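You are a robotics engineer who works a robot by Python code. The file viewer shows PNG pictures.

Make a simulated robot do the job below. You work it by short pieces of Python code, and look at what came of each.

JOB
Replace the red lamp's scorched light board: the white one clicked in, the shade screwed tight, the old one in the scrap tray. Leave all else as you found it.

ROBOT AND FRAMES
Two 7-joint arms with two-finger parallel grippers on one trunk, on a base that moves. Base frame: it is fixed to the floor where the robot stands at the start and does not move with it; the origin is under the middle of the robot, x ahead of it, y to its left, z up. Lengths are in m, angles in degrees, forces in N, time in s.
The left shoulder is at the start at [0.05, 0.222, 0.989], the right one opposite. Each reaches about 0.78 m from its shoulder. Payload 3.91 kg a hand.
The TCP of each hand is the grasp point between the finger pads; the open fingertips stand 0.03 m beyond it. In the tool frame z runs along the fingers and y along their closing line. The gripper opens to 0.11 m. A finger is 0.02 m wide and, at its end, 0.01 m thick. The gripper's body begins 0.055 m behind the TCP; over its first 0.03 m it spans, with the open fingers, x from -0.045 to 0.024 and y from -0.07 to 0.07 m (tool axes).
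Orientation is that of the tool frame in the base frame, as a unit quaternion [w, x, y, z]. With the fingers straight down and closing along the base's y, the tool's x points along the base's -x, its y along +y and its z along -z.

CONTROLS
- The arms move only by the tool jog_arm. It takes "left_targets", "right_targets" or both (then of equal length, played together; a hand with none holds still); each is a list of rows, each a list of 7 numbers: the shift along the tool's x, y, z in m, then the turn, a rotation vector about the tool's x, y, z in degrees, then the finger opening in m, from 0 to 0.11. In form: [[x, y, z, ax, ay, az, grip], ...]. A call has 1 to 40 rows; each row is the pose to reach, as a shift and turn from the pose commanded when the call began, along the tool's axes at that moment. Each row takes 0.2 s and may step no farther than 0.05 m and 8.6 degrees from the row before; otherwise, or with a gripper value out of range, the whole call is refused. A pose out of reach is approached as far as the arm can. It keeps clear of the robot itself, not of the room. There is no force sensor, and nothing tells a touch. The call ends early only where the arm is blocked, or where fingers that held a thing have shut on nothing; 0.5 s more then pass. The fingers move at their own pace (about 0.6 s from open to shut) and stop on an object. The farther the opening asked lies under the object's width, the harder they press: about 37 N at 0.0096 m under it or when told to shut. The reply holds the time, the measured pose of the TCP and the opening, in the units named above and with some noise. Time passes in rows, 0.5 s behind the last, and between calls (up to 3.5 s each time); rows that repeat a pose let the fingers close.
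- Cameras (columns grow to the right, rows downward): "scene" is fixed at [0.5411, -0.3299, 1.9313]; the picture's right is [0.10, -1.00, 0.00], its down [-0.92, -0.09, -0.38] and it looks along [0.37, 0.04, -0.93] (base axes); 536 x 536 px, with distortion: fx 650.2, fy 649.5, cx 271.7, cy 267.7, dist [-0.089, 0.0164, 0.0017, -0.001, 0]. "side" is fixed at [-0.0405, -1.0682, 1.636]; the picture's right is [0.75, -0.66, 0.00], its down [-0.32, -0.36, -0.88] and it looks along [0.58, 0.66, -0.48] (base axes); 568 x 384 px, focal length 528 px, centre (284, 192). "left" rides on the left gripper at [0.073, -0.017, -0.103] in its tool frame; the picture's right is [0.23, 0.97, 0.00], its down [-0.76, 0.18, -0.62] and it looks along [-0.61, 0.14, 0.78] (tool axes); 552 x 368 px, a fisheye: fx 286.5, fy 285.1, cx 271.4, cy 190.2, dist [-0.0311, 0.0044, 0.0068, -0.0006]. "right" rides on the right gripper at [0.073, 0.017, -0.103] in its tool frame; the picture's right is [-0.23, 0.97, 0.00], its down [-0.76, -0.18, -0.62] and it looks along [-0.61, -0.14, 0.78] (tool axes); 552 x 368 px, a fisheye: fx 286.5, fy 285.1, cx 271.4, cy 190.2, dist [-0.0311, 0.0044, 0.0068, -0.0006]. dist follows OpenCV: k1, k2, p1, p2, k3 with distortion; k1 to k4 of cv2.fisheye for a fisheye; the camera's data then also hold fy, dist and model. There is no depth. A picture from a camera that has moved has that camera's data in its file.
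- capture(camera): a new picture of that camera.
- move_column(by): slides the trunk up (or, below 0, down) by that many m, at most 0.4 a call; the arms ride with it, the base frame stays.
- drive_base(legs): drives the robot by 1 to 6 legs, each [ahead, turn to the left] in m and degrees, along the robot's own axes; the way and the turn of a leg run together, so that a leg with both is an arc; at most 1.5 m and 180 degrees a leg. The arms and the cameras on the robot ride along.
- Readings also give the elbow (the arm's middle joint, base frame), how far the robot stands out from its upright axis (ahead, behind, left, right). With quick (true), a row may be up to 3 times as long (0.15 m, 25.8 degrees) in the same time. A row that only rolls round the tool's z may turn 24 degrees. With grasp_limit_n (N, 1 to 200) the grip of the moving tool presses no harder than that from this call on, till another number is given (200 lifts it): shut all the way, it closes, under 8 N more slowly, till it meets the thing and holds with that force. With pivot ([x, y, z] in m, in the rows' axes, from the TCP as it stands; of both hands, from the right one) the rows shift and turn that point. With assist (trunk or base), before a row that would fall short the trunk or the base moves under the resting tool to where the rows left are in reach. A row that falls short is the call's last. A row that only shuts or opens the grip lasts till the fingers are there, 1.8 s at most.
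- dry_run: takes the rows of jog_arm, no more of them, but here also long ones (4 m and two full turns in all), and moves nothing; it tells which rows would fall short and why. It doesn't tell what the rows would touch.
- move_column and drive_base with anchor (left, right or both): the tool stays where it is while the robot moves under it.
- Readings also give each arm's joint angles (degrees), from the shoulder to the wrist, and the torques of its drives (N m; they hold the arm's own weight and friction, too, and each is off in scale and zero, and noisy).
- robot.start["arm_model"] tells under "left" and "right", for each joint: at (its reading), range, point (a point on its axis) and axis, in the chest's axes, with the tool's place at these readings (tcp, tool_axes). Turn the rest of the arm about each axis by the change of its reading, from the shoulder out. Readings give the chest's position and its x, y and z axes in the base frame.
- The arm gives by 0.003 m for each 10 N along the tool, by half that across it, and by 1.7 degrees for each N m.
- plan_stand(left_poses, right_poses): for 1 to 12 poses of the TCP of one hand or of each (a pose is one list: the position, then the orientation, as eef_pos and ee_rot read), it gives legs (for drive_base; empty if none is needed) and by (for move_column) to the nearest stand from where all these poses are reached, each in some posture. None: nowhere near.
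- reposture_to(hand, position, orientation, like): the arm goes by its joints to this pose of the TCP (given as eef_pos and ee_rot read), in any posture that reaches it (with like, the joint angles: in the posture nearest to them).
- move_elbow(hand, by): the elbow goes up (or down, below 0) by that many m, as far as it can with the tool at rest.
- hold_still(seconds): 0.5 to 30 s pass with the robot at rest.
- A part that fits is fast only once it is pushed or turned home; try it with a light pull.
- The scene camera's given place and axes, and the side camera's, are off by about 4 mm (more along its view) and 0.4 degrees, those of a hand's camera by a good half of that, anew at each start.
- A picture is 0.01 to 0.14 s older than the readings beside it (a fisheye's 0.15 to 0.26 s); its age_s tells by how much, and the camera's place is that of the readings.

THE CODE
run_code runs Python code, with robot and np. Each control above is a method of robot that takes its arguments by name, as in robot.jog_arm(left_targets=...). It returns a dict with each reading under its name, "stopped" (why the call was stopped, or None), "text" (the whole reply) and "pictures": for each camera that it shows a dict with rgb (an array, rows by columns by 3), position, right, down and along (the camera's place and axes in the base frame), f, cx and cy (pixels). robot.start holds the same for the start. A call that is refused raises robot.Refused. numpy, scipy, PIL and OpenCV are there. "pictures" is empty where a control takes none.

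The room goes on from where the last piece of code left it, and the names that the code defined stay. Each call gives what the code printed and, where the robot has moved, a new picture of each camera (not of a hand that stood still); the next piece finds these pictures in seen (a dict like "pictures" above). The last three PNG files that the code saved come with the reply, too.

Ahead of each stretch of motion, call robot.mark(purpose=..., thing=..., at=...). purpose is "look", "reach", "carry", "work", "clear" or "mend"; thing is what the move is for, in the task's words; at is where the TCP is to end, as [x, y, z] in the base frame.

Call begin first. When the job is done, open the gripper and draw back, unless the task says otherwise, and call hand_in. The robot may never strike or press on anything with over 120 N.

Request:
begin()

```text
The code runs in /workdir/runs/start0.
t: 0.0
left_eef_pos: [0.4708, 0.1446, 1.165]
left_ee_rot: [0.001, 0.0, 1.0, 0.0]
left_gripper_width: 0.1101
left_joint angles: [142.6, 8.7, -125.0, 41.1, -38.8, 115.2, -152.4]
left_joint torques: [11.66, 1.93, 1.22, -4.44, 0.11, -0.19, 0.02]
left_elbow: [0.239, 0.2498, 1.2178]
right_eef_pos: [0.4332, -0.2132, 1.1315]
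right_ee_rot: [-0.001, 0.001, 1.0, 0.0]
right_gripper_width: 0.11
right_joint angles: [140.1, 31.5, -106.7, 68.5, -53.7, 115.2, -141.0]
right_joint torques: [11.61, -1.49, 5.07, -2.85, 0.0, 0.04, 0.04]
right_elbow: [0.2251, -0.3596, 1.1856]
trunk travel left (down, up): [-0.231, 0.252]
robot x, y, heading: [0.0006, 0.0029, -0.1]
stands out: [0.516, 0.293, 0.324, 0.431]
chest position: [-0.0004, 0.0003, 0.99]
chest axes: [[1.0, 0.0, 0.0], [0.0, 1.0, 0.0], [0.0, 0.0, 1.0]]
at 0 s; pictures: scene, right, left, side
```

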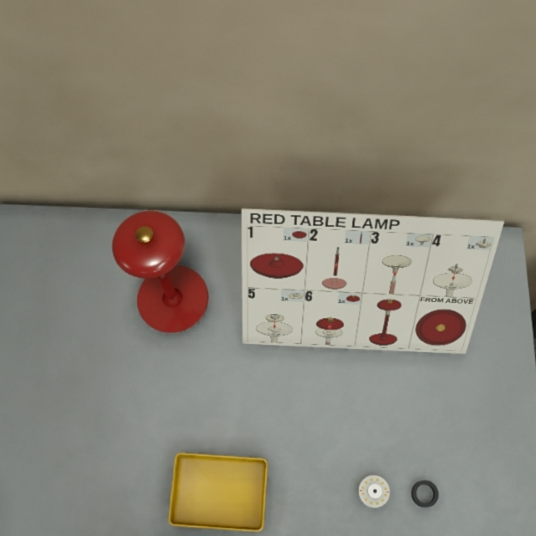

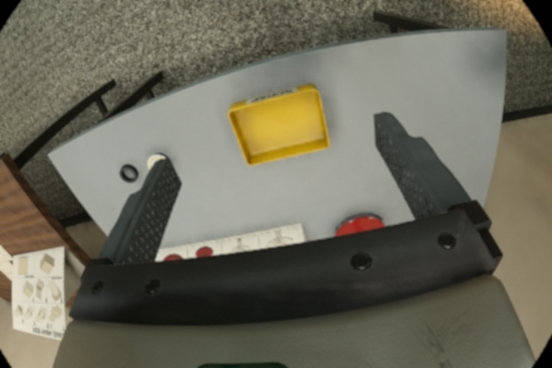

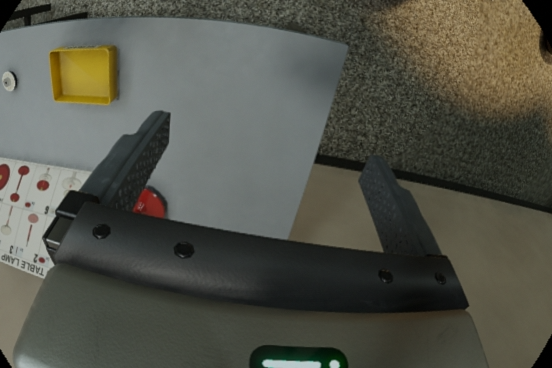

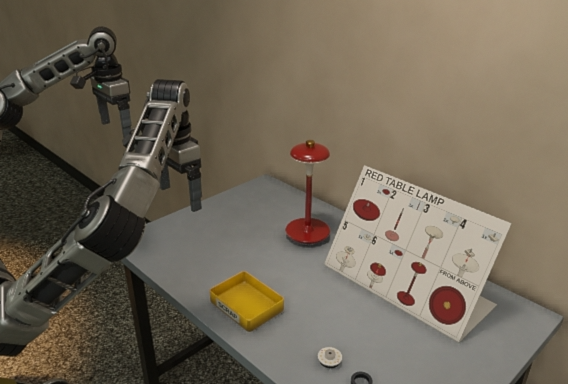

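```python
from PIL import Image
import cv2, json
s=robot.start
print({k:v for k,v in s.items() if k not in('pictures',)})
P=s['pictures']
for k,p in P.items():
    print(k,{a:b for a,b in p.items() if a!='rgb'})
def crop(p,box,sc,name):
    im=Image.fromarray(p['rgb'] if isinstance(p,dict) else p).crop(box)
    im=im.resize((int(im.width*sc),int(im.height*sc)),Image.BICUBIC); im.save(name)
crop(P['scene'],(235,200,510,360),5,'a.png')
crop(P['side'],(270,125,520,350),5,'b.png')
crop(P['scene'],(100,195,220,345),7,'c.png')
```

```text
{'stopped': None, 'text': 't: 0.0\nleft_eef_pos: [0.4708, 0.1446, 1.165]\nleft_ee_rot: [0.001, 0.0, 1.0, 0.0]\nleft_gripper_width: 0.1101\nleft_joint angles: [142.6, 8.7, -125.0, 41.1, -38.8, 115.2, -152.4]\nleft_joint torques: [11.66, 1.93, 1.22, -4.44, 0.11, -0.19, 0.02]\nleft_elbow: [0.239, 0.2498, 1.2178]\nright_eef_pos: [0.4332, -0.2132, 1.1315]\nright_ee_rot: [-0.001, 0.001, 1.0, 0.0]\nright_gripper_width: 0.11\nright_joint angles: [140.1, 31.5, -106.7, 68.5, -53.7, 115.2, -141.0]\nright_joint torques: [11.61, -1.49, 5.07, -2.85, 0.0, 0.04, 0.04]\nright_elbow: [0.2251, -0.3596, 1.1856]\ntrunk travel left (down, up): [-0.231, 0.252]\nrobot x, y, heading: [0.0006, 0.0029, -0.1]\nstands out: [0.516, 0.293, 0.324, 0.431]\nchest position: [-0.0004, 0.0003, 0.99]\nchest axes: [[1.0, 0.0, 0.0], [0.0, 1.0, 0.0], [0.0, 0.0, 1.0]]', 't': 0.0, 'left_eef_pos': [0.4708, 0.1446, 1.165], 'left_ee_rot': [0.001, 0.0, 1.0, 0.0], 'left_gripper_width': 0.1101, 'left_joint angles': [142.6, 8.7, -125.0, 41.1, -38.8, 115.2, -152.4], 'left_joint torques': [11.66, 1.93, 1.22, -4.44, 0.11, -0.19, 0.02], 'left_elbow': [0.239, 0.2498, 1.2178], 'right_eef_pos': [0.4332, -0.2132, 1.1315], 'right_ee_rot': [-0.001, 0.001, 1.0, 0.0], 'right_gripper_width': 0.11, 'right_joint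 angles': [140.1, 31.5, -106.7, 68.5, -53.7, 115.2, -141.0], 'right_joint torques': [11.61, -1.49, 5.07, -2.85, 0.0, 0.04, 0.04], 'right_elbow': [0.2251, -0.3596, 1.1856], 'trunk travel left (down, up)': [-0.231, 0.252], 'robot x, y, heading': [0.0006, 0.0029, -0.1], 'stands out': [0.516, 0.293, 0.324, 0.431], 'chest position': [-0.0004, 0.0003, 0.99], 'chest axes': [[1.0, 0.0, 0.0], [0.0, 1.0, 0.0], [0.0, 0.0, 1.0]], 'arm_model': {'left': {'at': [142.61, 8.67, -125.04, 41.12, -38.81, 115.16, -152.4], 'range': [[-66.0, 170.0], [-23.0, 147.0], [-147.0, 147.0], [2.0, 144.0], [-164.0, 164.0], [-115.0, 115.0], [-172.0, 172.0]], 'point': [[0.05, 0.1578, 0.0], [0.05, 0.2222, 0.0], [0.1036, 0.2357, 0.0701], [0.2393, 0.2509, 0.2287], [0.313, 0.2265, 0.2822], [0.47, 0.1445, 0.3658], [0.4701, 0.1445, 0.3108]], 'axis': [[0.0, -1.0, 0.0], [-0.7945, 0.0, 0.6073], [-0.6003, -0.1508, -0.7854], [0.5979, 0.5676, -0.566], [-0.8015, 0.4187, -0.4269], [0.4626, 0.8865, 0.0009], [-0.0021, 0.0, 1.0]], 'slides': [False, False, False, False, False, False, False], 'tcp': [0.4704, 0.1445, 0.1758], 'tool_axes': [[-1.0, -0.0007, -0.0021], [-0.0007, 1.0, 0.0], [0.0021, 0.0, -1.0]]}, 'right': {'at': [140.06, 31.47, -106.66, 68.47, -53.68, 115.16, -140.98], 'range': [[-66.0, 170.0], [-23.0, 147.0], [-147.0, 147.0], [2.0, 144.0], [-164.0, 164.0], [-115.0, 115.0], [-172.0, 172.0]], 'point': [[0.05, -0.1578, 0.0], [0.05, -0.2222, 0.0], [0.0989, -0.2689, 0.0584], [0.2238, -0.3613, 0.1986], [0.2949, -0.3246, 0.2485], [0.4328, -0.2133, 0.3319], [0.4327, -0.2132, 0.2769]], 'axis': [[0.0, -1.0, 0.0], [0.7667, 0.0, -0.642], [0.5475, -0.5221, 0.6539], [-0.6385, 0.2445, 0.7298], [0.7041, 0.5684, 0.4256], [-0.6286, 0.7777, 0.0011], [-0.0004, 0.0012, -1.0]], 'slides': [False, False, False, False, False, False, False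], 'tcp': [0.4327, -0.2131, 0.1419], 'tool_axes': [[-1.0, 0.0012, 0.0004], [0.0012, 1.0, 0.0012], [-0.0004, 0.0012, -1.0]]}}}
scene {'position': array([ 0.5411, -0.3299,  1.9313]), 'right': array([ 0.0985, -0.9951,  0.    ]), 'down': array([-0.922 , -0.0913, -0.3762]), 'along': array([ 0.3743,  0.037 , -0.9266]), 'f': 650.2, 'cx': 271.7, 'cy': 267.7, 'fy': 649.5, 'dist': array([-0.089 ,  0.0164,  0.0017, -0.001 ,  0.    ]), 'model': 'radial', 'age_s': 0.032}
right {'position': array([ 0.3586, -0.1962,  1.2335]), 'right': array([2.295e-01, 9.733e-01, 6.000e-04]), 'down': array([ 0.7617, -0.18  ,  0.6224]), 'along': array([ 0.6058, -0.1423, -0.7828]), 'f': 286.5, 'cx': 271.4, 'cy': 190.2, 'fy': 285.1, 'dist': array([-0.0311,  0.0044,  0.0068, -0.0006]), 'model': 'fisheye', 'age_s': 0.209}
left {'position': array([0.3987, 0.1268, 1.2686]), 'right': array([-2.284e-01,  9.736e-01, -6.000e-04]), 'down': array([0.7606, 0.1788, 0.6242]), 'along': array([ 0.6078,  0.1421, -0.7813]), 'f': 286.5, 'cx': 271.4, 'cy': 190.2, 'fy': 285.1, 'dist': array([-0.0311,  0.0044,  0.0068, -0.0006]), 'model': 'fisheye', 'age_s': 0.179}
side {'position': array([-0.0405, -1.0682,  1.636 ]), 'right': array([ 0.7503, -0.6611,  0.    ]), 'down': array([-0.3151, -0.3576, -0.8791]), 'along': array([ 0.5812,  0.6596, -0.4766]), 'f': 527.5, 'cx': 284.0, 'cy': 192.0, 'age_s': 0.049}
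at 0 s; pictures: a.png, b.png, c.png
```

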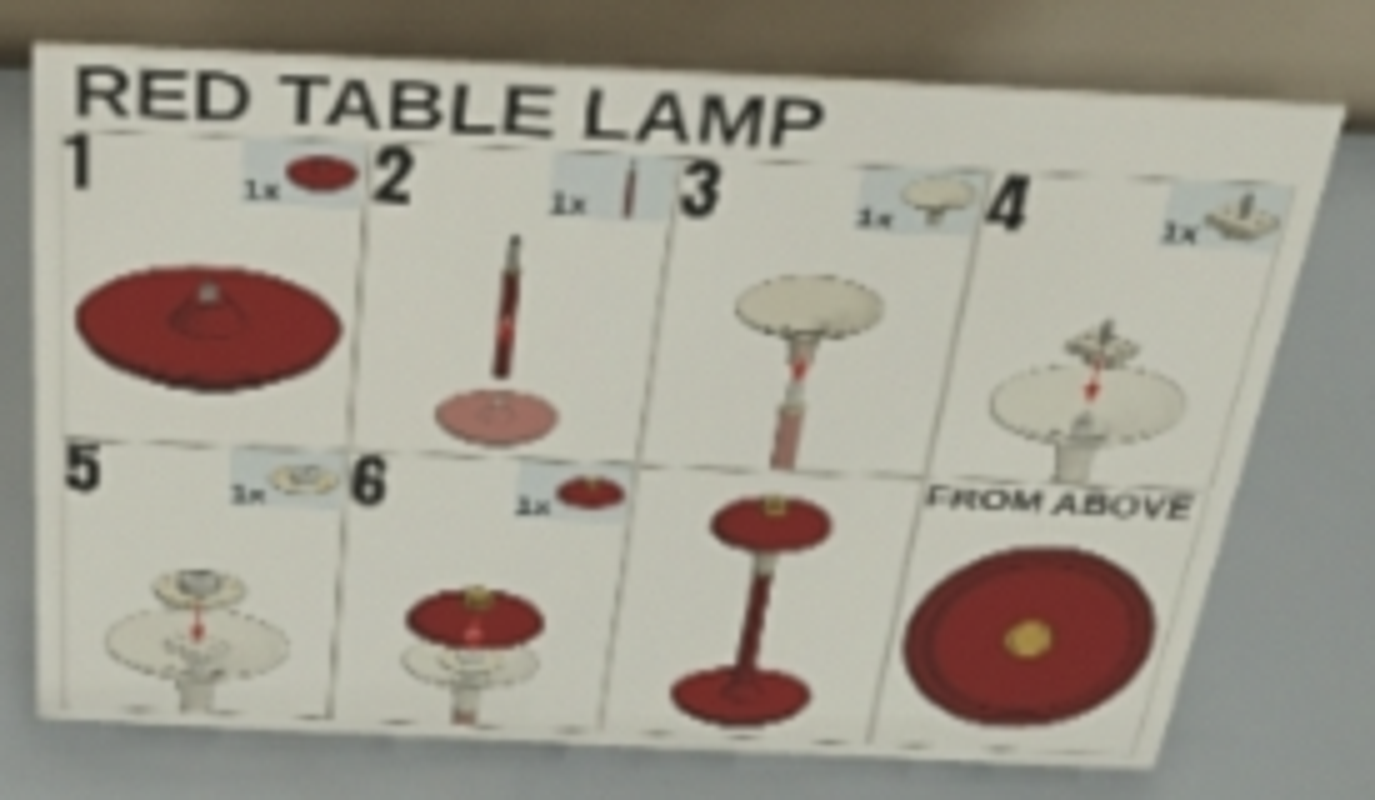

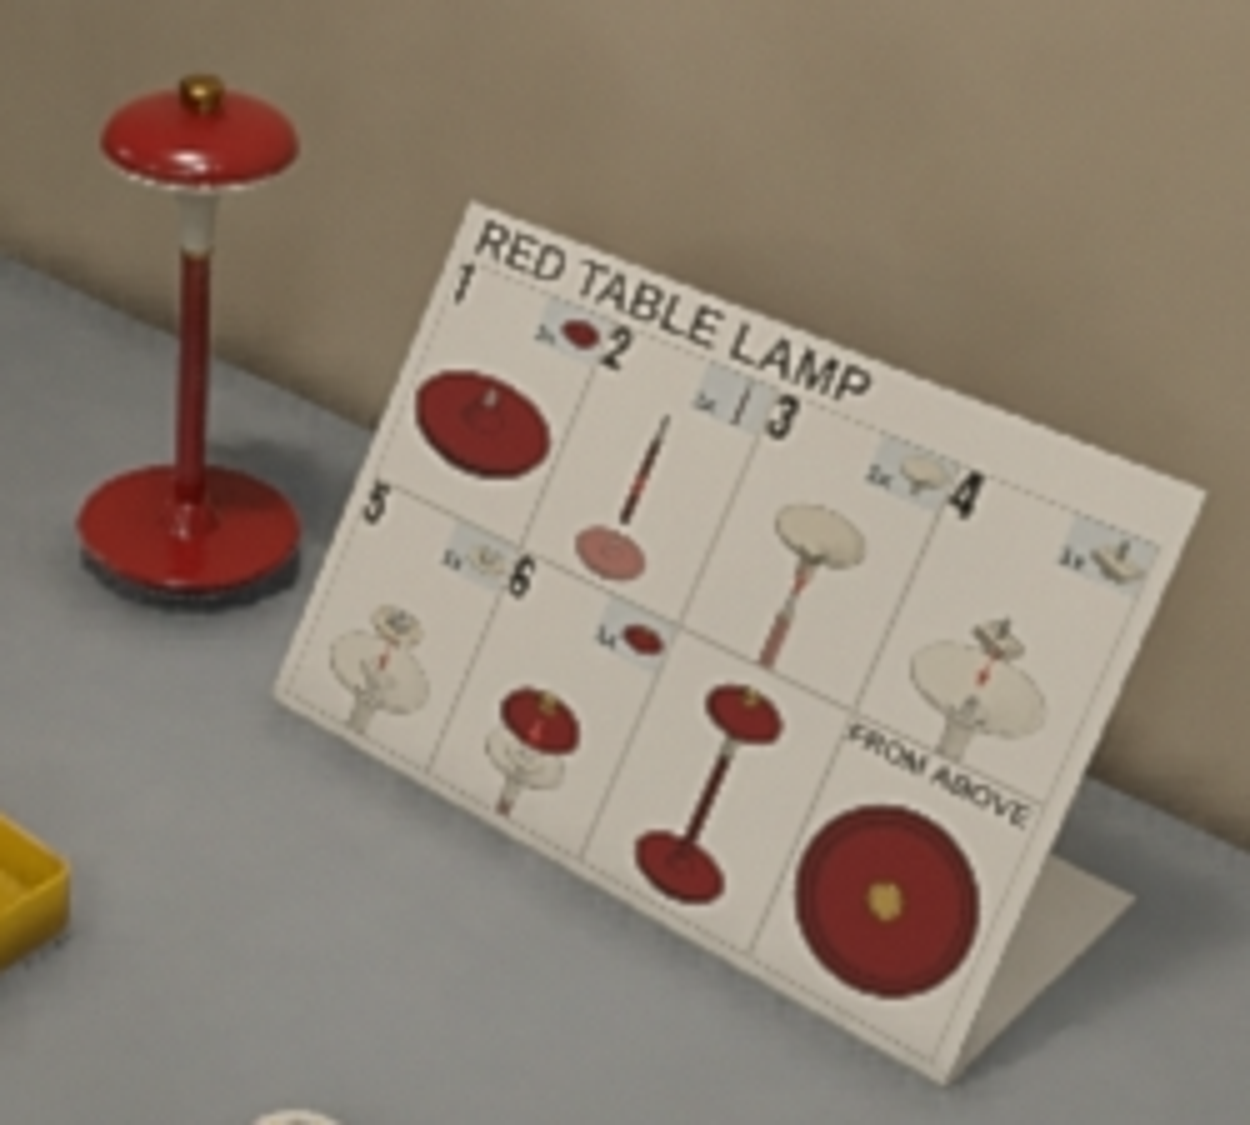

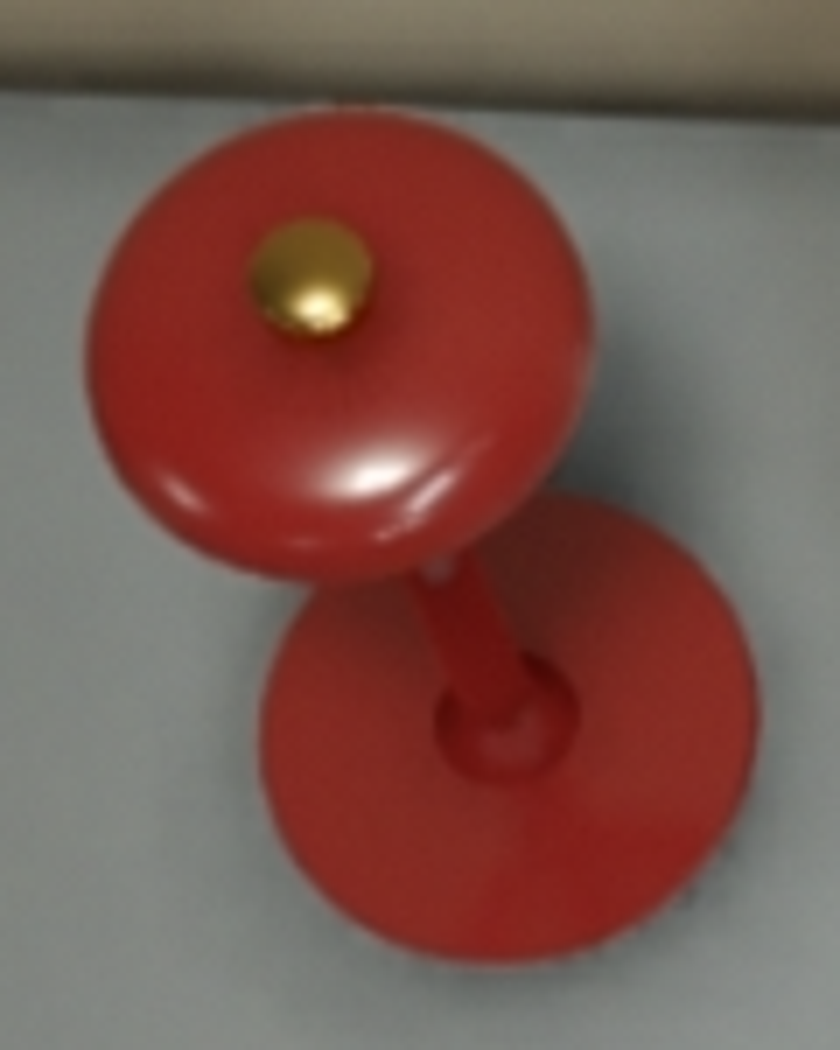

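```python
from scipy.spatial.transform import Rotation as Rot
from scipy.optimize import least_squares
np.set_printoptions(precision=4,suppress=True,linewidth=160)
def cap(cam,n=1):
    ps=[robot.capture(camera=cam)['pictures'][cam] for i in range(n)]
    p=dict(ps[-1]); p['rgb']=np.mean([q['rgb'].astype(float) for q in ps],0).round().astype(np.uint8)
    for k in ('position','right','down','along'): p[k]=np.mean([q[k] for q in ps],0)
    return p
def KD(p):
    K=np.array([[p['f'],0,p['cx']],[0,p.get('fy',p['f']),p['cy']],[0,0,1.]])
    return K,np.array(p.get('dist',np.zeros(5)),float)
def RC(p):
    M=np.array([p['right'],p['down'],p['along']],float).T
    U,_,V=np.linalg.svd(M); return U@V
def ray(p,uv):
    K,D=KD(p); a=np.array(uv,float).reshape(-1,1,2)
    n=(cv2.fisheye.undistortPoints(a,K,D) if p.get('model')=='fisheye' else cv2.undistortPoints(a,K,D)).reshape(-1,2)
    d=np.c_[n,np.ones(len(n))]@RC(p).T
    d/=np.linalg.norm(d,axis=1)[:,None]
    return d[0] if np.ndim(uv)==1 else d
def proj(p,X):
    K,D=KD(p); Y=(np.array(X,float).reshape(-1,3)-p['position'])@RC(p)
    z=np.zeros(3)
    if p.get('model')=='fisheye': u=cv2.fisheye.projectPoints(Y.reshape(-1,1,3),z,z,K,D)[0]
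    else: u=cv2.projectPoints(Y.reshape(-1,1,3),z,z,K,D)[0]
    u=u.reshape(-1,2); return u[0] if np.ndim(X)==1 else u
def onz(p,uv,z):
    d=ray(p,uv); o=np.array(p['position'])
    return o+d*((z-o[2])/d[...,2])[...,None]
def tri(obs):
    A=np.zeros((3,3));b=np.zeros(3)
    for p,uv in obs:
        d=ray(p,uv);M=np.eye(3)-np.outer(d,d);A+=M;b+=M@p['position']
    X=np.linalg.solve(A,b)
    return X,[np.round(proj(p,X)-uv,1) for p,uv in obs]
S0=cap('scene',8); D0=cap('side',8); R0=cap('right',6); L0=cap('left',6)
crop(S0,(345,460,450,520),12,'a.png')
crop(D0,(300,335,390,384),12,'b.png')
crop(D0,(275,130,345,255),9,'c.png')
```

```text
at 0 s; pictures: a.png, b.png, c.png
```

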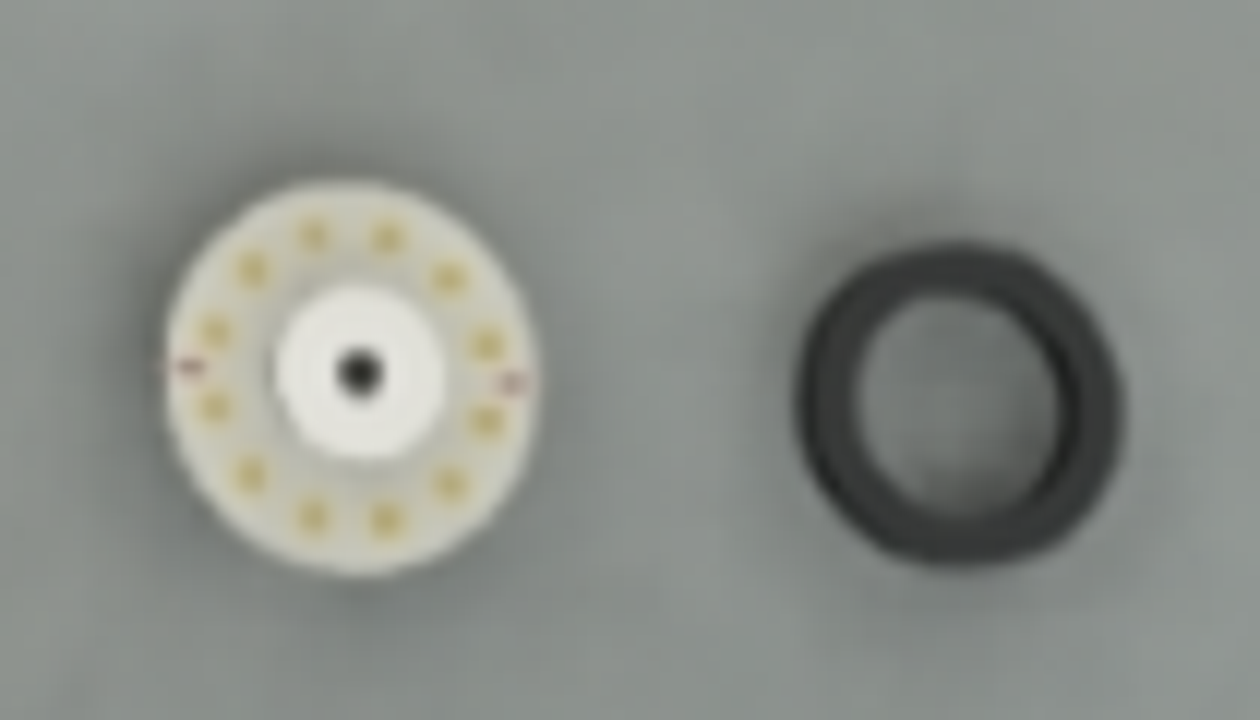

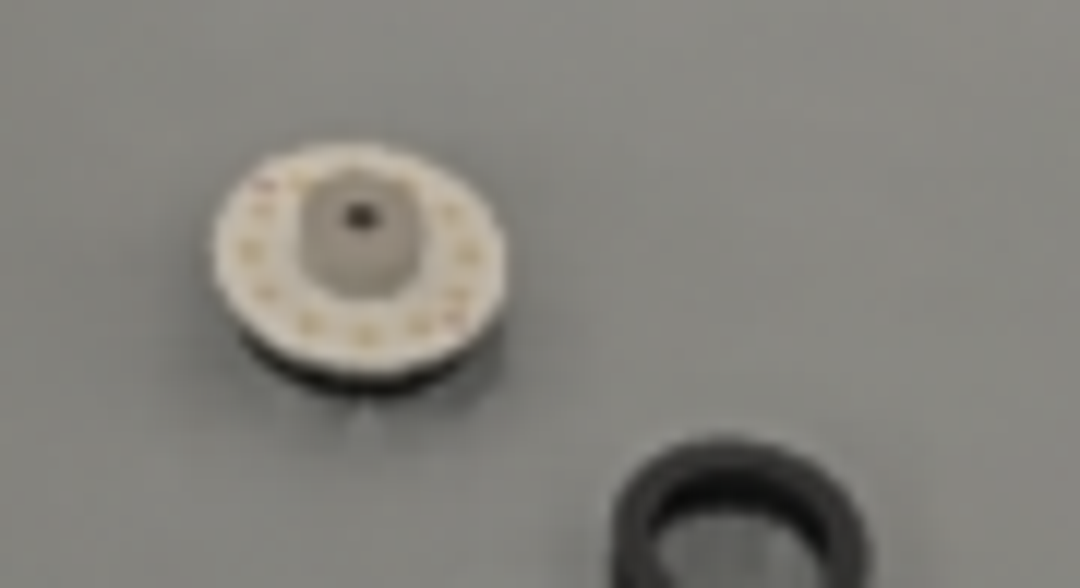

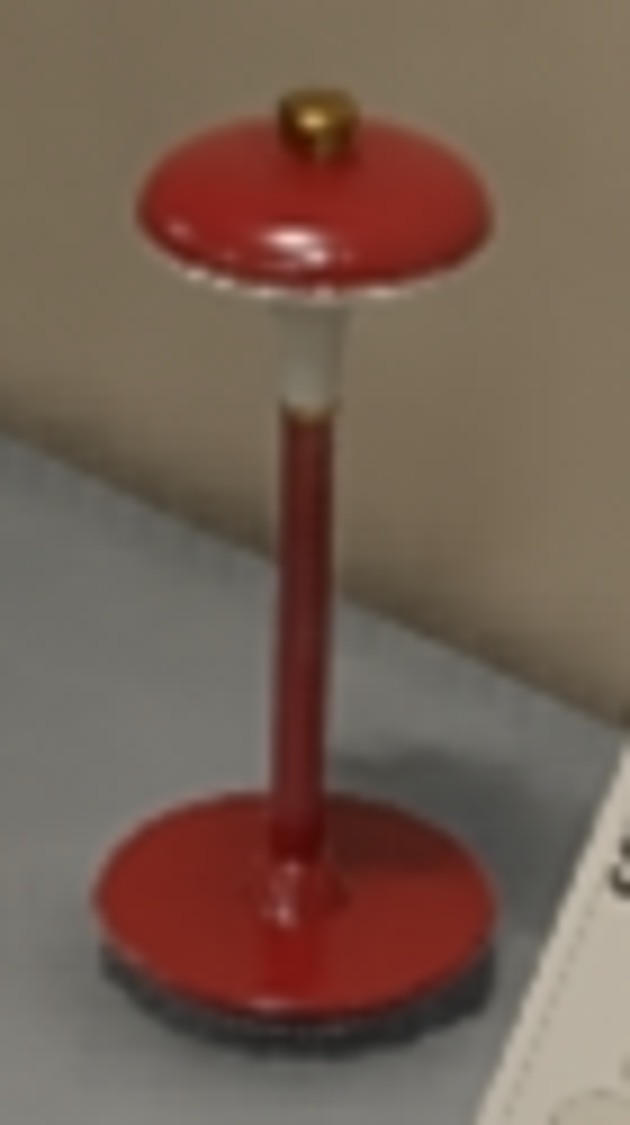

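```python
def uv(box,sc,x,y): return np.array([box[0]+x/sc-.5,box[1]+y/sc-.5])
print('hub top',tri([(S0,uv((345,460),12,360,373)),(D0,uv((300,335),12,360,216))]))
print('mark L',tri([(S0,uv((345,460),12,189,367)),(D0,uv((300,335),12,263,186))]))
print('mark R',tri([(S0,uv((345,460),12,512,383)),(D0,uv((300,335),12,456,319))]))
print('ring top',tri([(S0,uv((345,460),12,965,405)),(D0,uv((300,335),12,742,530))]))
print('knob top',tri([(S0,uv((100,195),7,310,272)),(D0,uv((275,130),9,318,105))]))
print('shade rim c',tri([(S0,uv((100,195),7,341,345)),(D0,uv((275,130),9,316,210))]))
print('base c',tri([(S0,uv((100,195),7,510,728)),(D0,uv((275,130),9,296,900))]))
crop(S0,(160,440,280,536),8,'a.png')
crop(D0,(200,260,295,340),10,'b.png')
crop(S0,(240,280,370,350),10,'c.png')
```

```text
hub top (array([ 0.6118, -0.4942,  0.7639]), [array([-3.5,  3.8]), array([ 3.9, -0.5])])
mark L (array([ 0.6108, -0.4707,  0.7544]), [array([-3.6,  3.9]), array([ 4. , -0.5])])
mark R (array([ 0.6132, -0.5176,  0.755 ]), [array([-3.4,  3.6]), array([ 3.9, -0.5])])
ring top (array([ 0.6163, -0.5839,  0.7533]), [array([-3.3,  3.4]), array([ 3.8, -0.6])])
knob top (array([ 0.9234, -0.0957,  1.0583]), [array([-3.9,  3.7]), array([ 2.8, -0.5])])
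shade rim c (array([ 0.9226, -0.0964,  1.023 ]), [array([-3.7,  3.5]), array([ 2.7, -0.4])])
base c (array([ 0.9232, -0.0962,  0.7658]), [array([-3.4,  3.3]), array([ 2.9, -0.4])])
at 0 s; pictures: a.png, b.png, c.png
```

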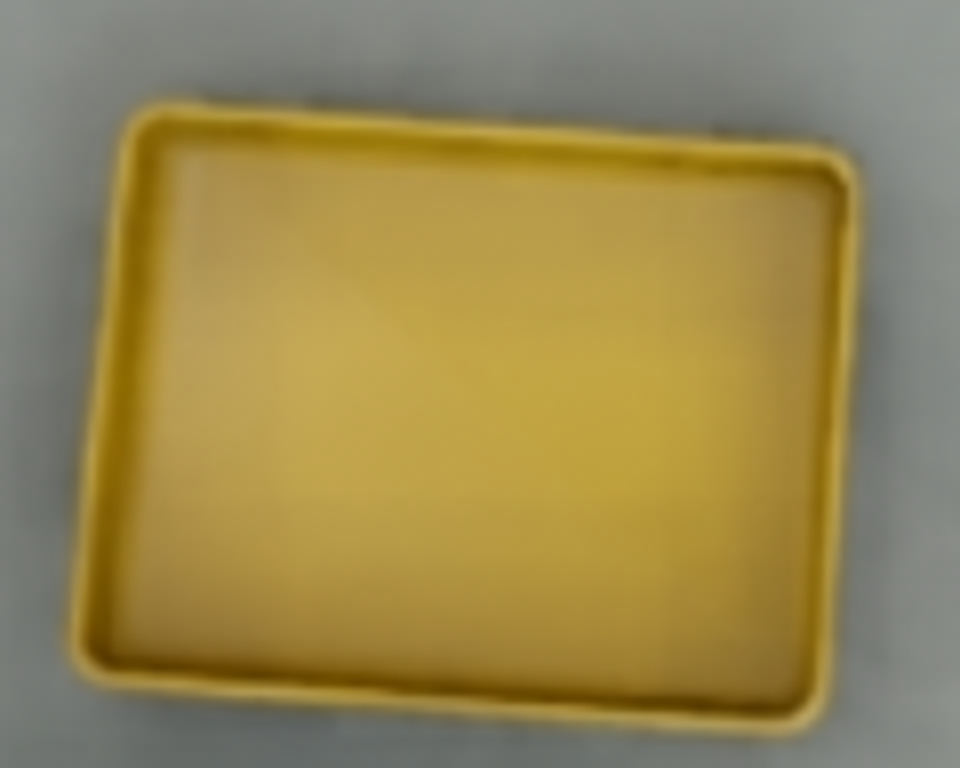

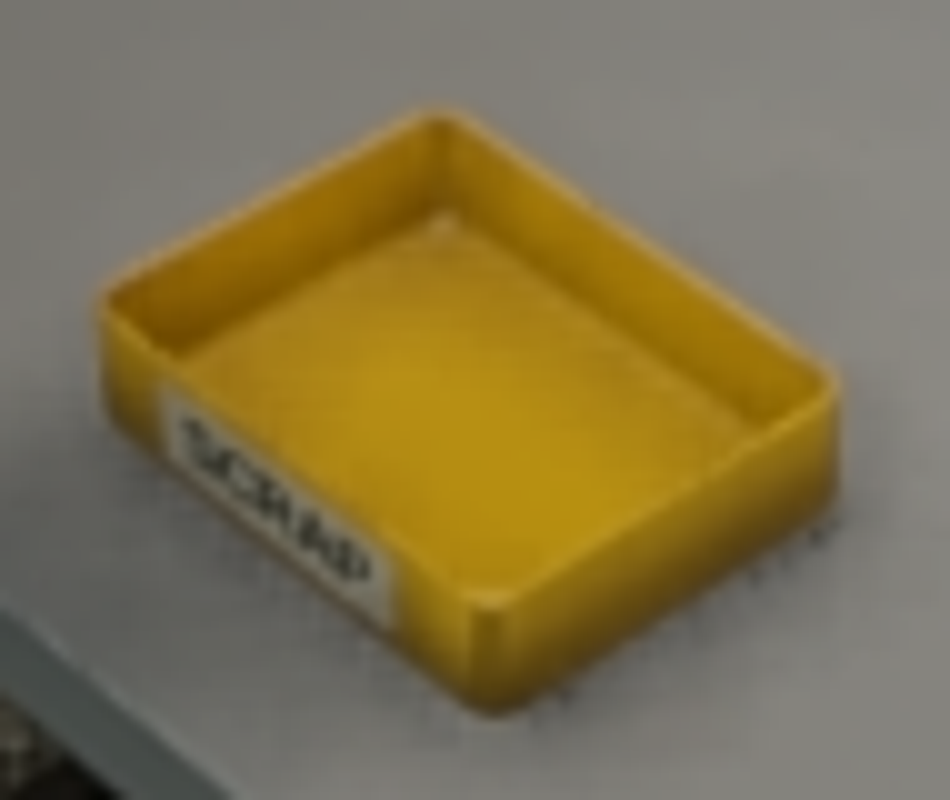

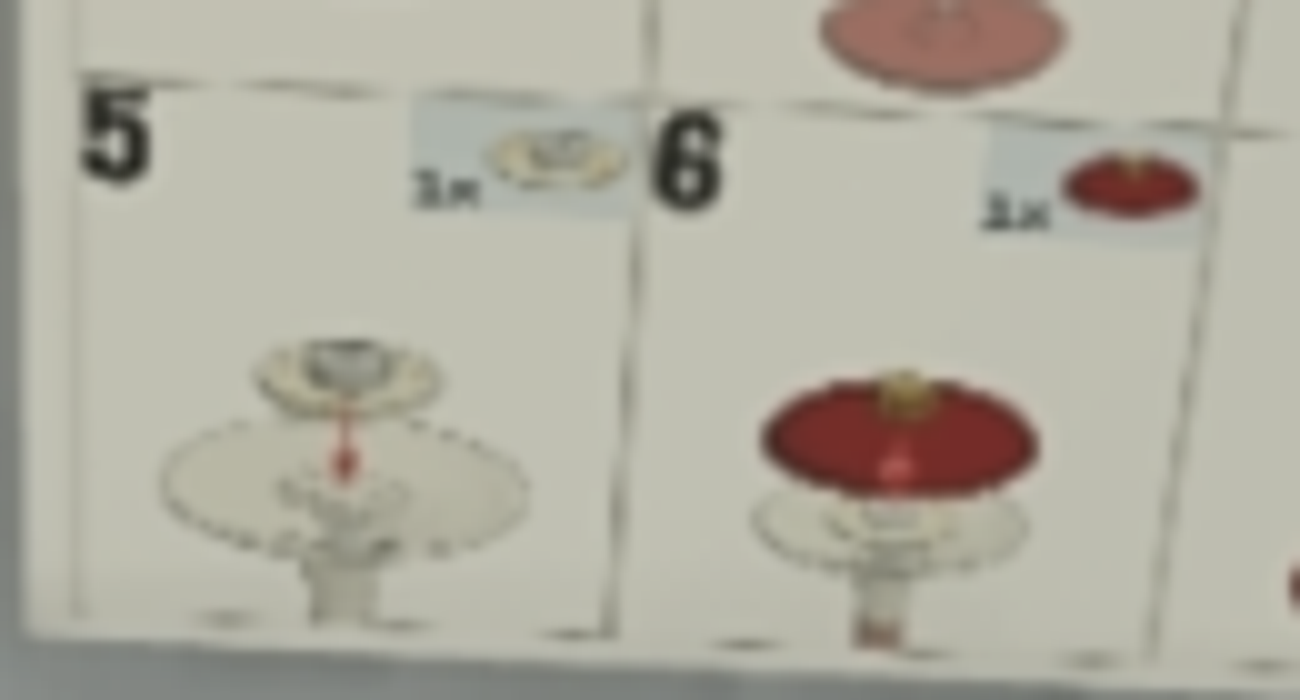

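```python
crop(R0,(0,0,552,368),2.8,'a.png')
im=(255*(D0['rgb']/255.)**0.6).astype(np.uint8)
crop(im,(0,0,300,384),3.5,'b.png')
crop(L0,(0,0,552,368),2.8,'c.png')
```

```text
at 0 s; pictures: a.png, b.png, c.png
```

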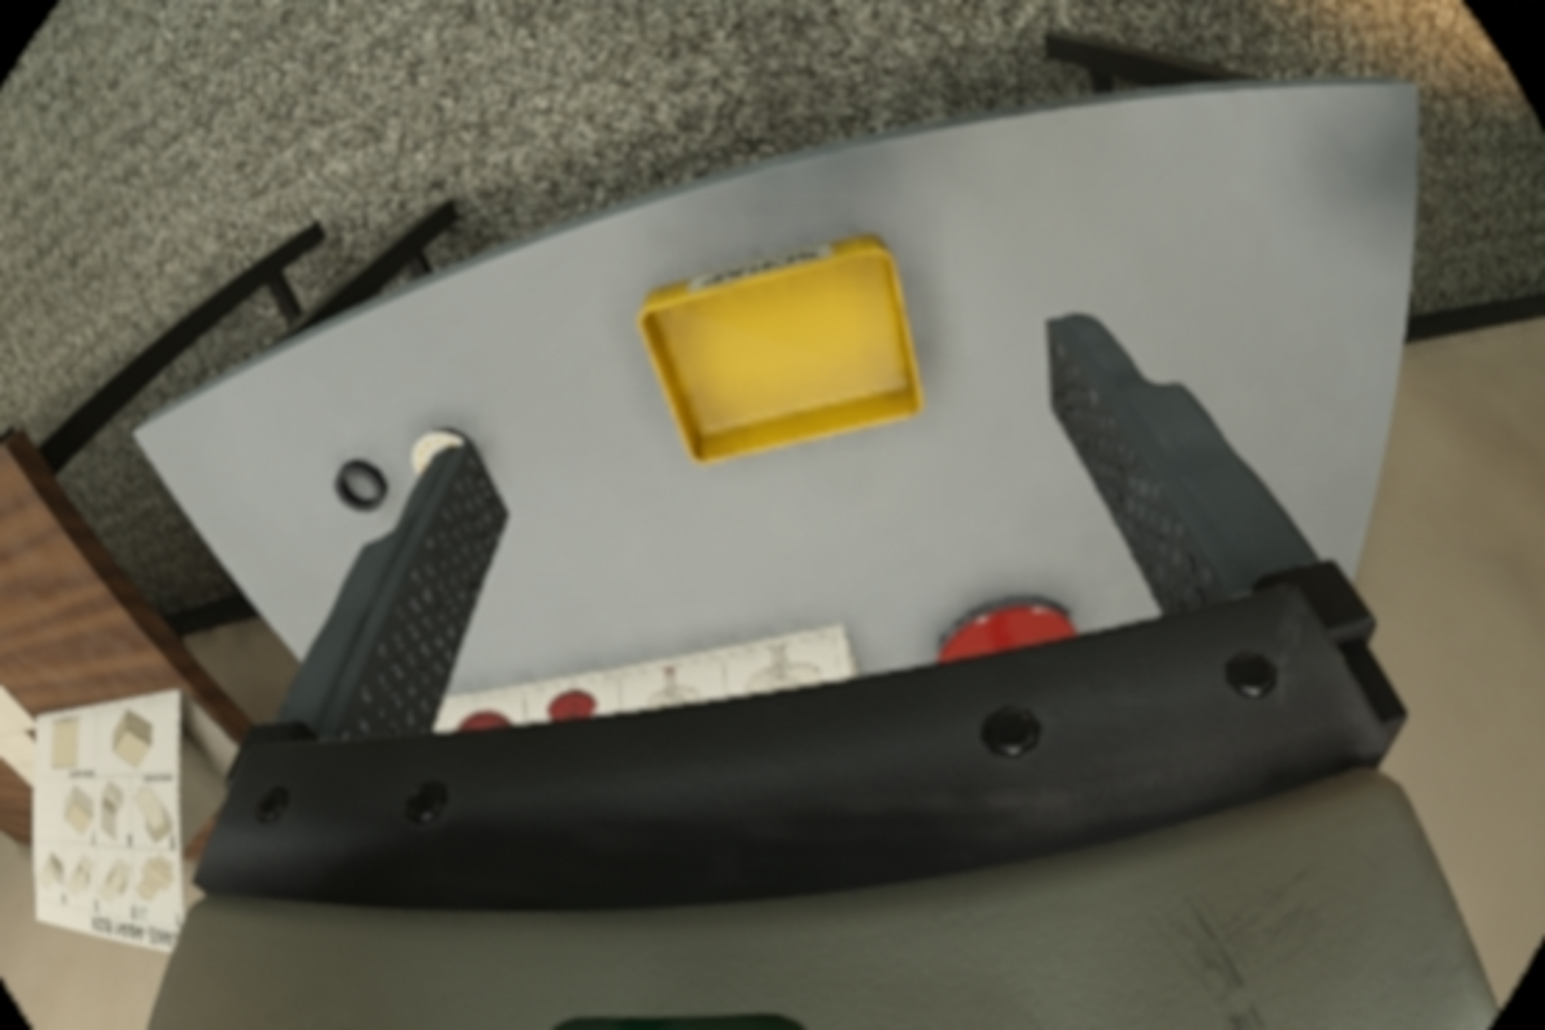

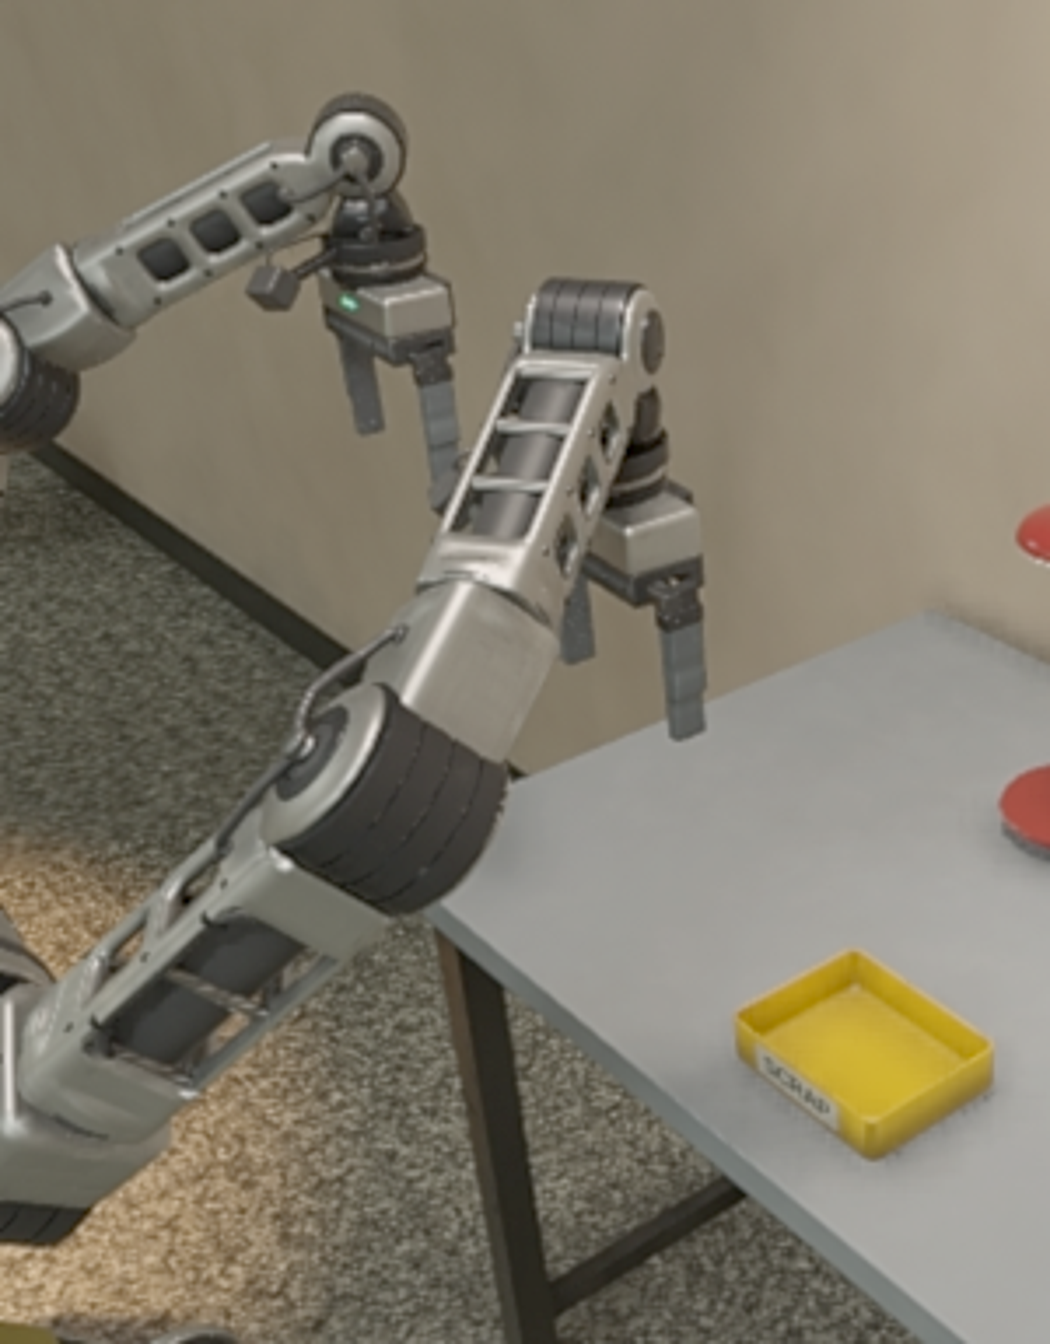

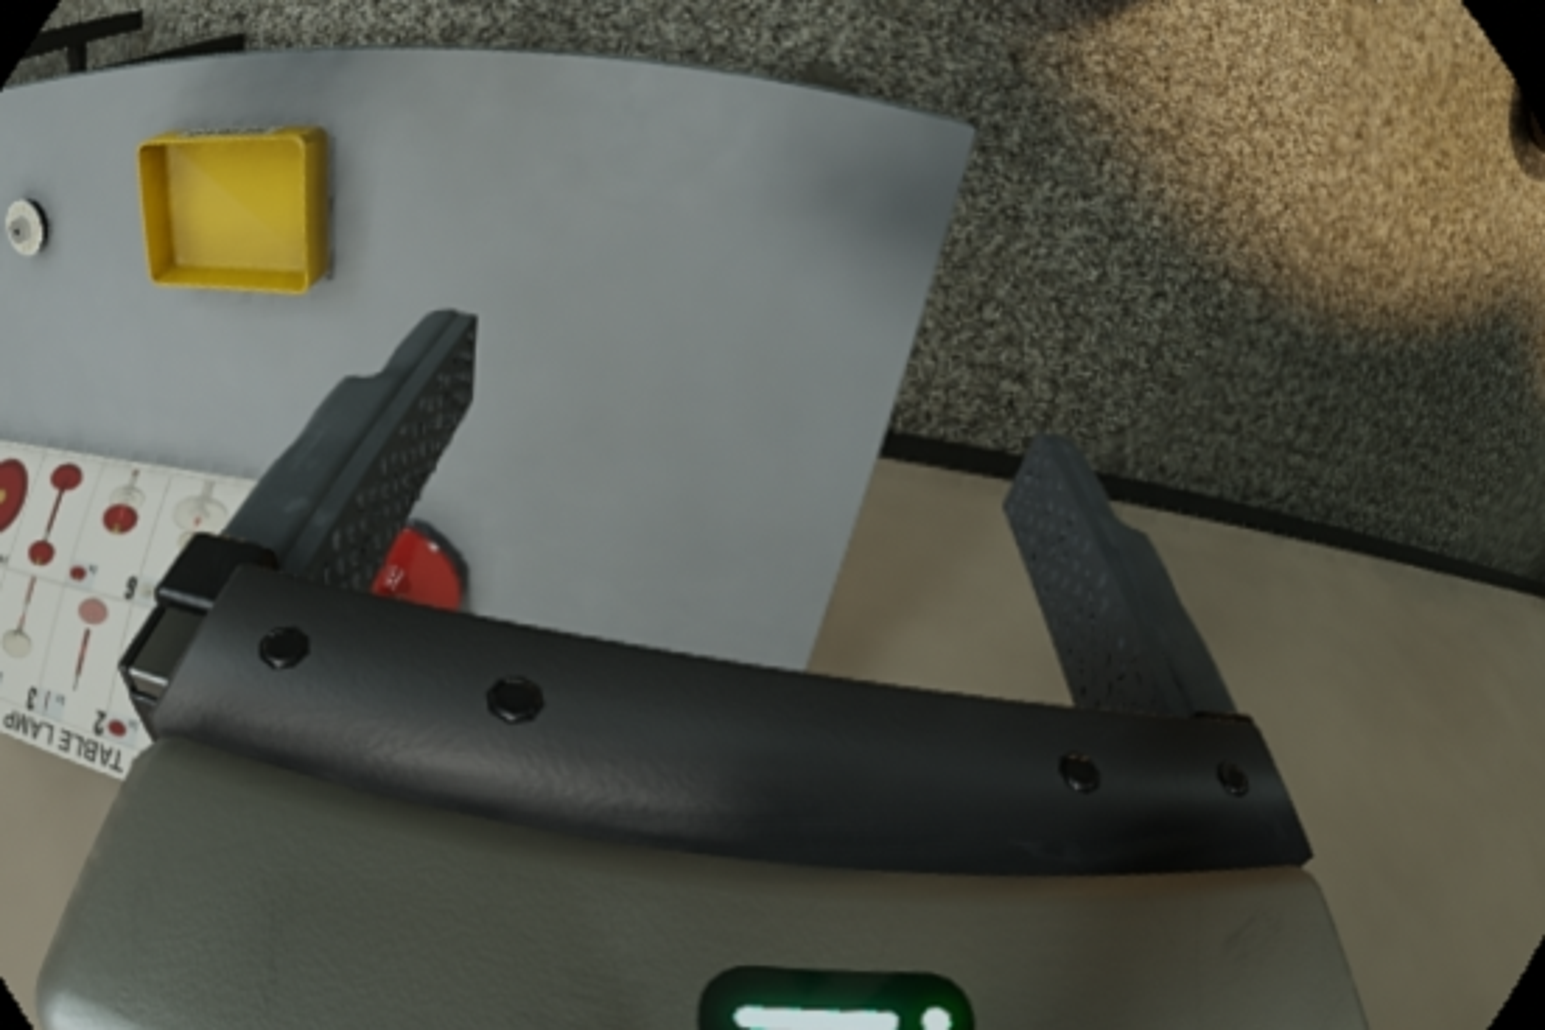

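```python
f=lambda x,y:uv((0,0),2.8,x,y)
print('corner',tri([(R0,f(1417,88)),(L0,f(974,129))]))
print('hub',tri([(S0,uv((345,460),12,360,373)),(D0,uv((300,335),12,360,216)),(L0,f(17,231))]))
for q in [(135,433),(700,185),(1417,88)]: print('edge',onz(R0,f(*q),0.74))
for q in [(450,207),(1050,43),(320,230)]: print('leg',onz(R0,f(*q),0.))
print('back',onz(S0,(5,205),.74),onz(S0,(522,227),.74))
print('tray',onz(S0,(219,492),.77), onz(S0,(176,453),.77),onz(S0,(262,531),.77))
print('sheet TL',tri([(S0,uv((235,200),5,33,43)),(D0,uv((270,125),5,472,201))]))
print('sheet BL',tri([(S0,uv((235,200),5,40,717)),(D0,uv((270,125),5,272,695)),(R0,f(842,626))]))
print('sheet TR',tri([(S0,uv((235,200),5,1344,106)),(D0,uv((270,125),5,1207,491))]))
for z in (0.15,0.25,0.35): print('base?',onz(D0,uv((0,0),3.5,225,1338),z))
def Rdown(yaw): return Rot.from_euler('z',yaw,degrees=True)*Rot.from_quat([0,1,0,0])
def q_(R): x=R.as_quat(); return [x[3],x[0],x[1],x[2]]
def R_(q): return Rot.from_quat([q[1],q[2],q[3],q[0]])
def Rhor(yaw,pitch=0):
    # fingers along heading yaw, pitched down; tool x (camera) up
    return Rot.from_euler('z',yaw,degrees=True)*Rot.from_euler('y',pitch,degrees=True)*Rot.from_matrix(np.array([[0,0,1],[0,-1,0],[1,0,0]]).T)
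rp=[[.923,-.096,1.08]+q_(Rdown(0)),[.923,-.096,1.14]+q_(Rdown(0)),[.612,-.494,.785]+q_(Rdown(0)),[.58,-.23,.79]+q_(Rdown(0))]
lp=[[.923,-.096,.9]+q_(Rhor(-60))]*4
print(robot.plan_stand(left_poses=lp,right_poses=rp))
print(robot.plan_stand(right_poses=rp[:2]))
```

```text
corner (array([0.4423, 0.2806, 0.7417]), [array([-0.1,  1. ]), array([ 0.4, -1. ])])
hub (array([ 0.6093, -0.4953,  0.7661]), [array([-2.8,  5.3]), array([ 3.5, -0.4]), array([0.3, 1.2])])
edge [ 0.4945 -0.814   0.74  ]
edge [ 0.463  -0.2593  0.74  ]
edge [0.4404 0.2824 0.74  ]
leg [ 0.5319 -0.7568  0.    ]
leg [0.4845 0.2243 0.    ]
leg [ 0.4799 -1.0091  0.    ]
back [1.1089 0.2866 0.74  ] [ 1.1637 -0.7867  0.74  ]
tray [ 0.5904 -0.2349  0.77  ] [ 0.6475 -0.1522  0.77  ] [ 0.5351 -0.3144  0.77  ]
sheet TL (array([ 1.0041, -0.2293,  1.0087]), [array([-3.7,  3.6]), array([ 2.9, -0.8])])
sheet BL (array([ 0.8531, -0.2385,  0.748 ]), [array([-3. ,  4.3]), array([3.3, 0.2]), array([1., 1.])])
sheet TR (array([ 1.0258, -0.648 ,  1.0071]), [array([-3.7,  3.2]), array([ 3.3, -1.3])])
base? [0.2492 0.4441 0.15  ]
base? [0.2297 0.3423 0.25  ]
base? [0.2102 0.2406 0.35  ]
{'stopped': None, 'text': 'legs: None\nby: None', 'legs': None, 'by': None, 'pictures': {}}
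{'stopped': None, 'text': 'legs: [[0.0, -33.7], [0.2704, 0.0], [0.0, 123.7]]\nby: 0.2', 'legs': [[0.0, -33.7], [0.2704, 0.0], [0.0, 123.7]], 'by': 0.2, 'pictures': {}}
at 0 s; pictures: scene, side
```

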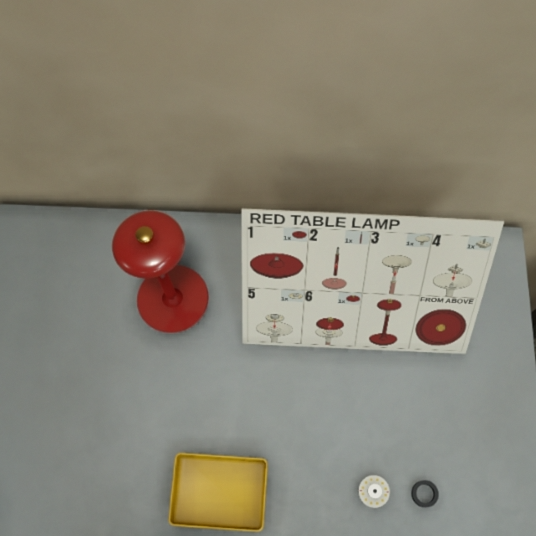

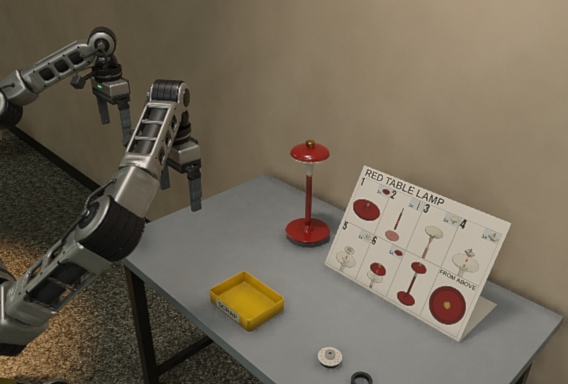

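```python
for x in (0.85,0.9,0.95,1.0,1.03,1.06,1.1):
    r=robot.plan_stand(left_poses=[[x,0.2,1.1]+q_(Rhor(0))],right_poses=[[x,-0.2,1.1]+q_(Rhor(0))])
    print(x,r['legs'],r['by'])
for yaw in (-20,-40,-60):
    r=robot.plan_stand(left_poses=[[.923,-.096,.9]+q_(Rhor(yaw))]); print(yaw,r['legs'],r['by'])
    r=robot.plan_stand(left_poses=[[.923,-.096,.9]+q_(Rhor(yaw))],right_poses=rp[:1]); print(yaw,r['legs'],r['by'])
```

```text
0.85 [[0.15, 0.0]] 0.1
0.9 [[0.225, 0.0]] 0.0
0.95 [[0.0, -14.0], [0.3092, 0.0], [0.0, 14.0]] 0.0
1.0 [[0.0, -14.0], [0.3092, 0.0], [0.0, 14.0]] 0.1
1.03 [[0.0, -14.0], [0.3092, 0.0], [0.0, 14.0]] 0.1
1.06 [[0.0, -14.0], [0.3092, 0.0], [0.0, 14.0]] 0.1
1.1 None None
-20 [[0.0, -14.0], [0.3092, 0.0], [0.0, 14.0]] 0.0
-20 None None
-40 [[0.0, -14.0], [0.3092, 0.0], [0.0, 14.0]] 0.0
-40 None None
-60 [[0.225, 0.0], [0.0, -30.0]] 0.0
-60 None None
at 0 s; pictures: scene, side
```

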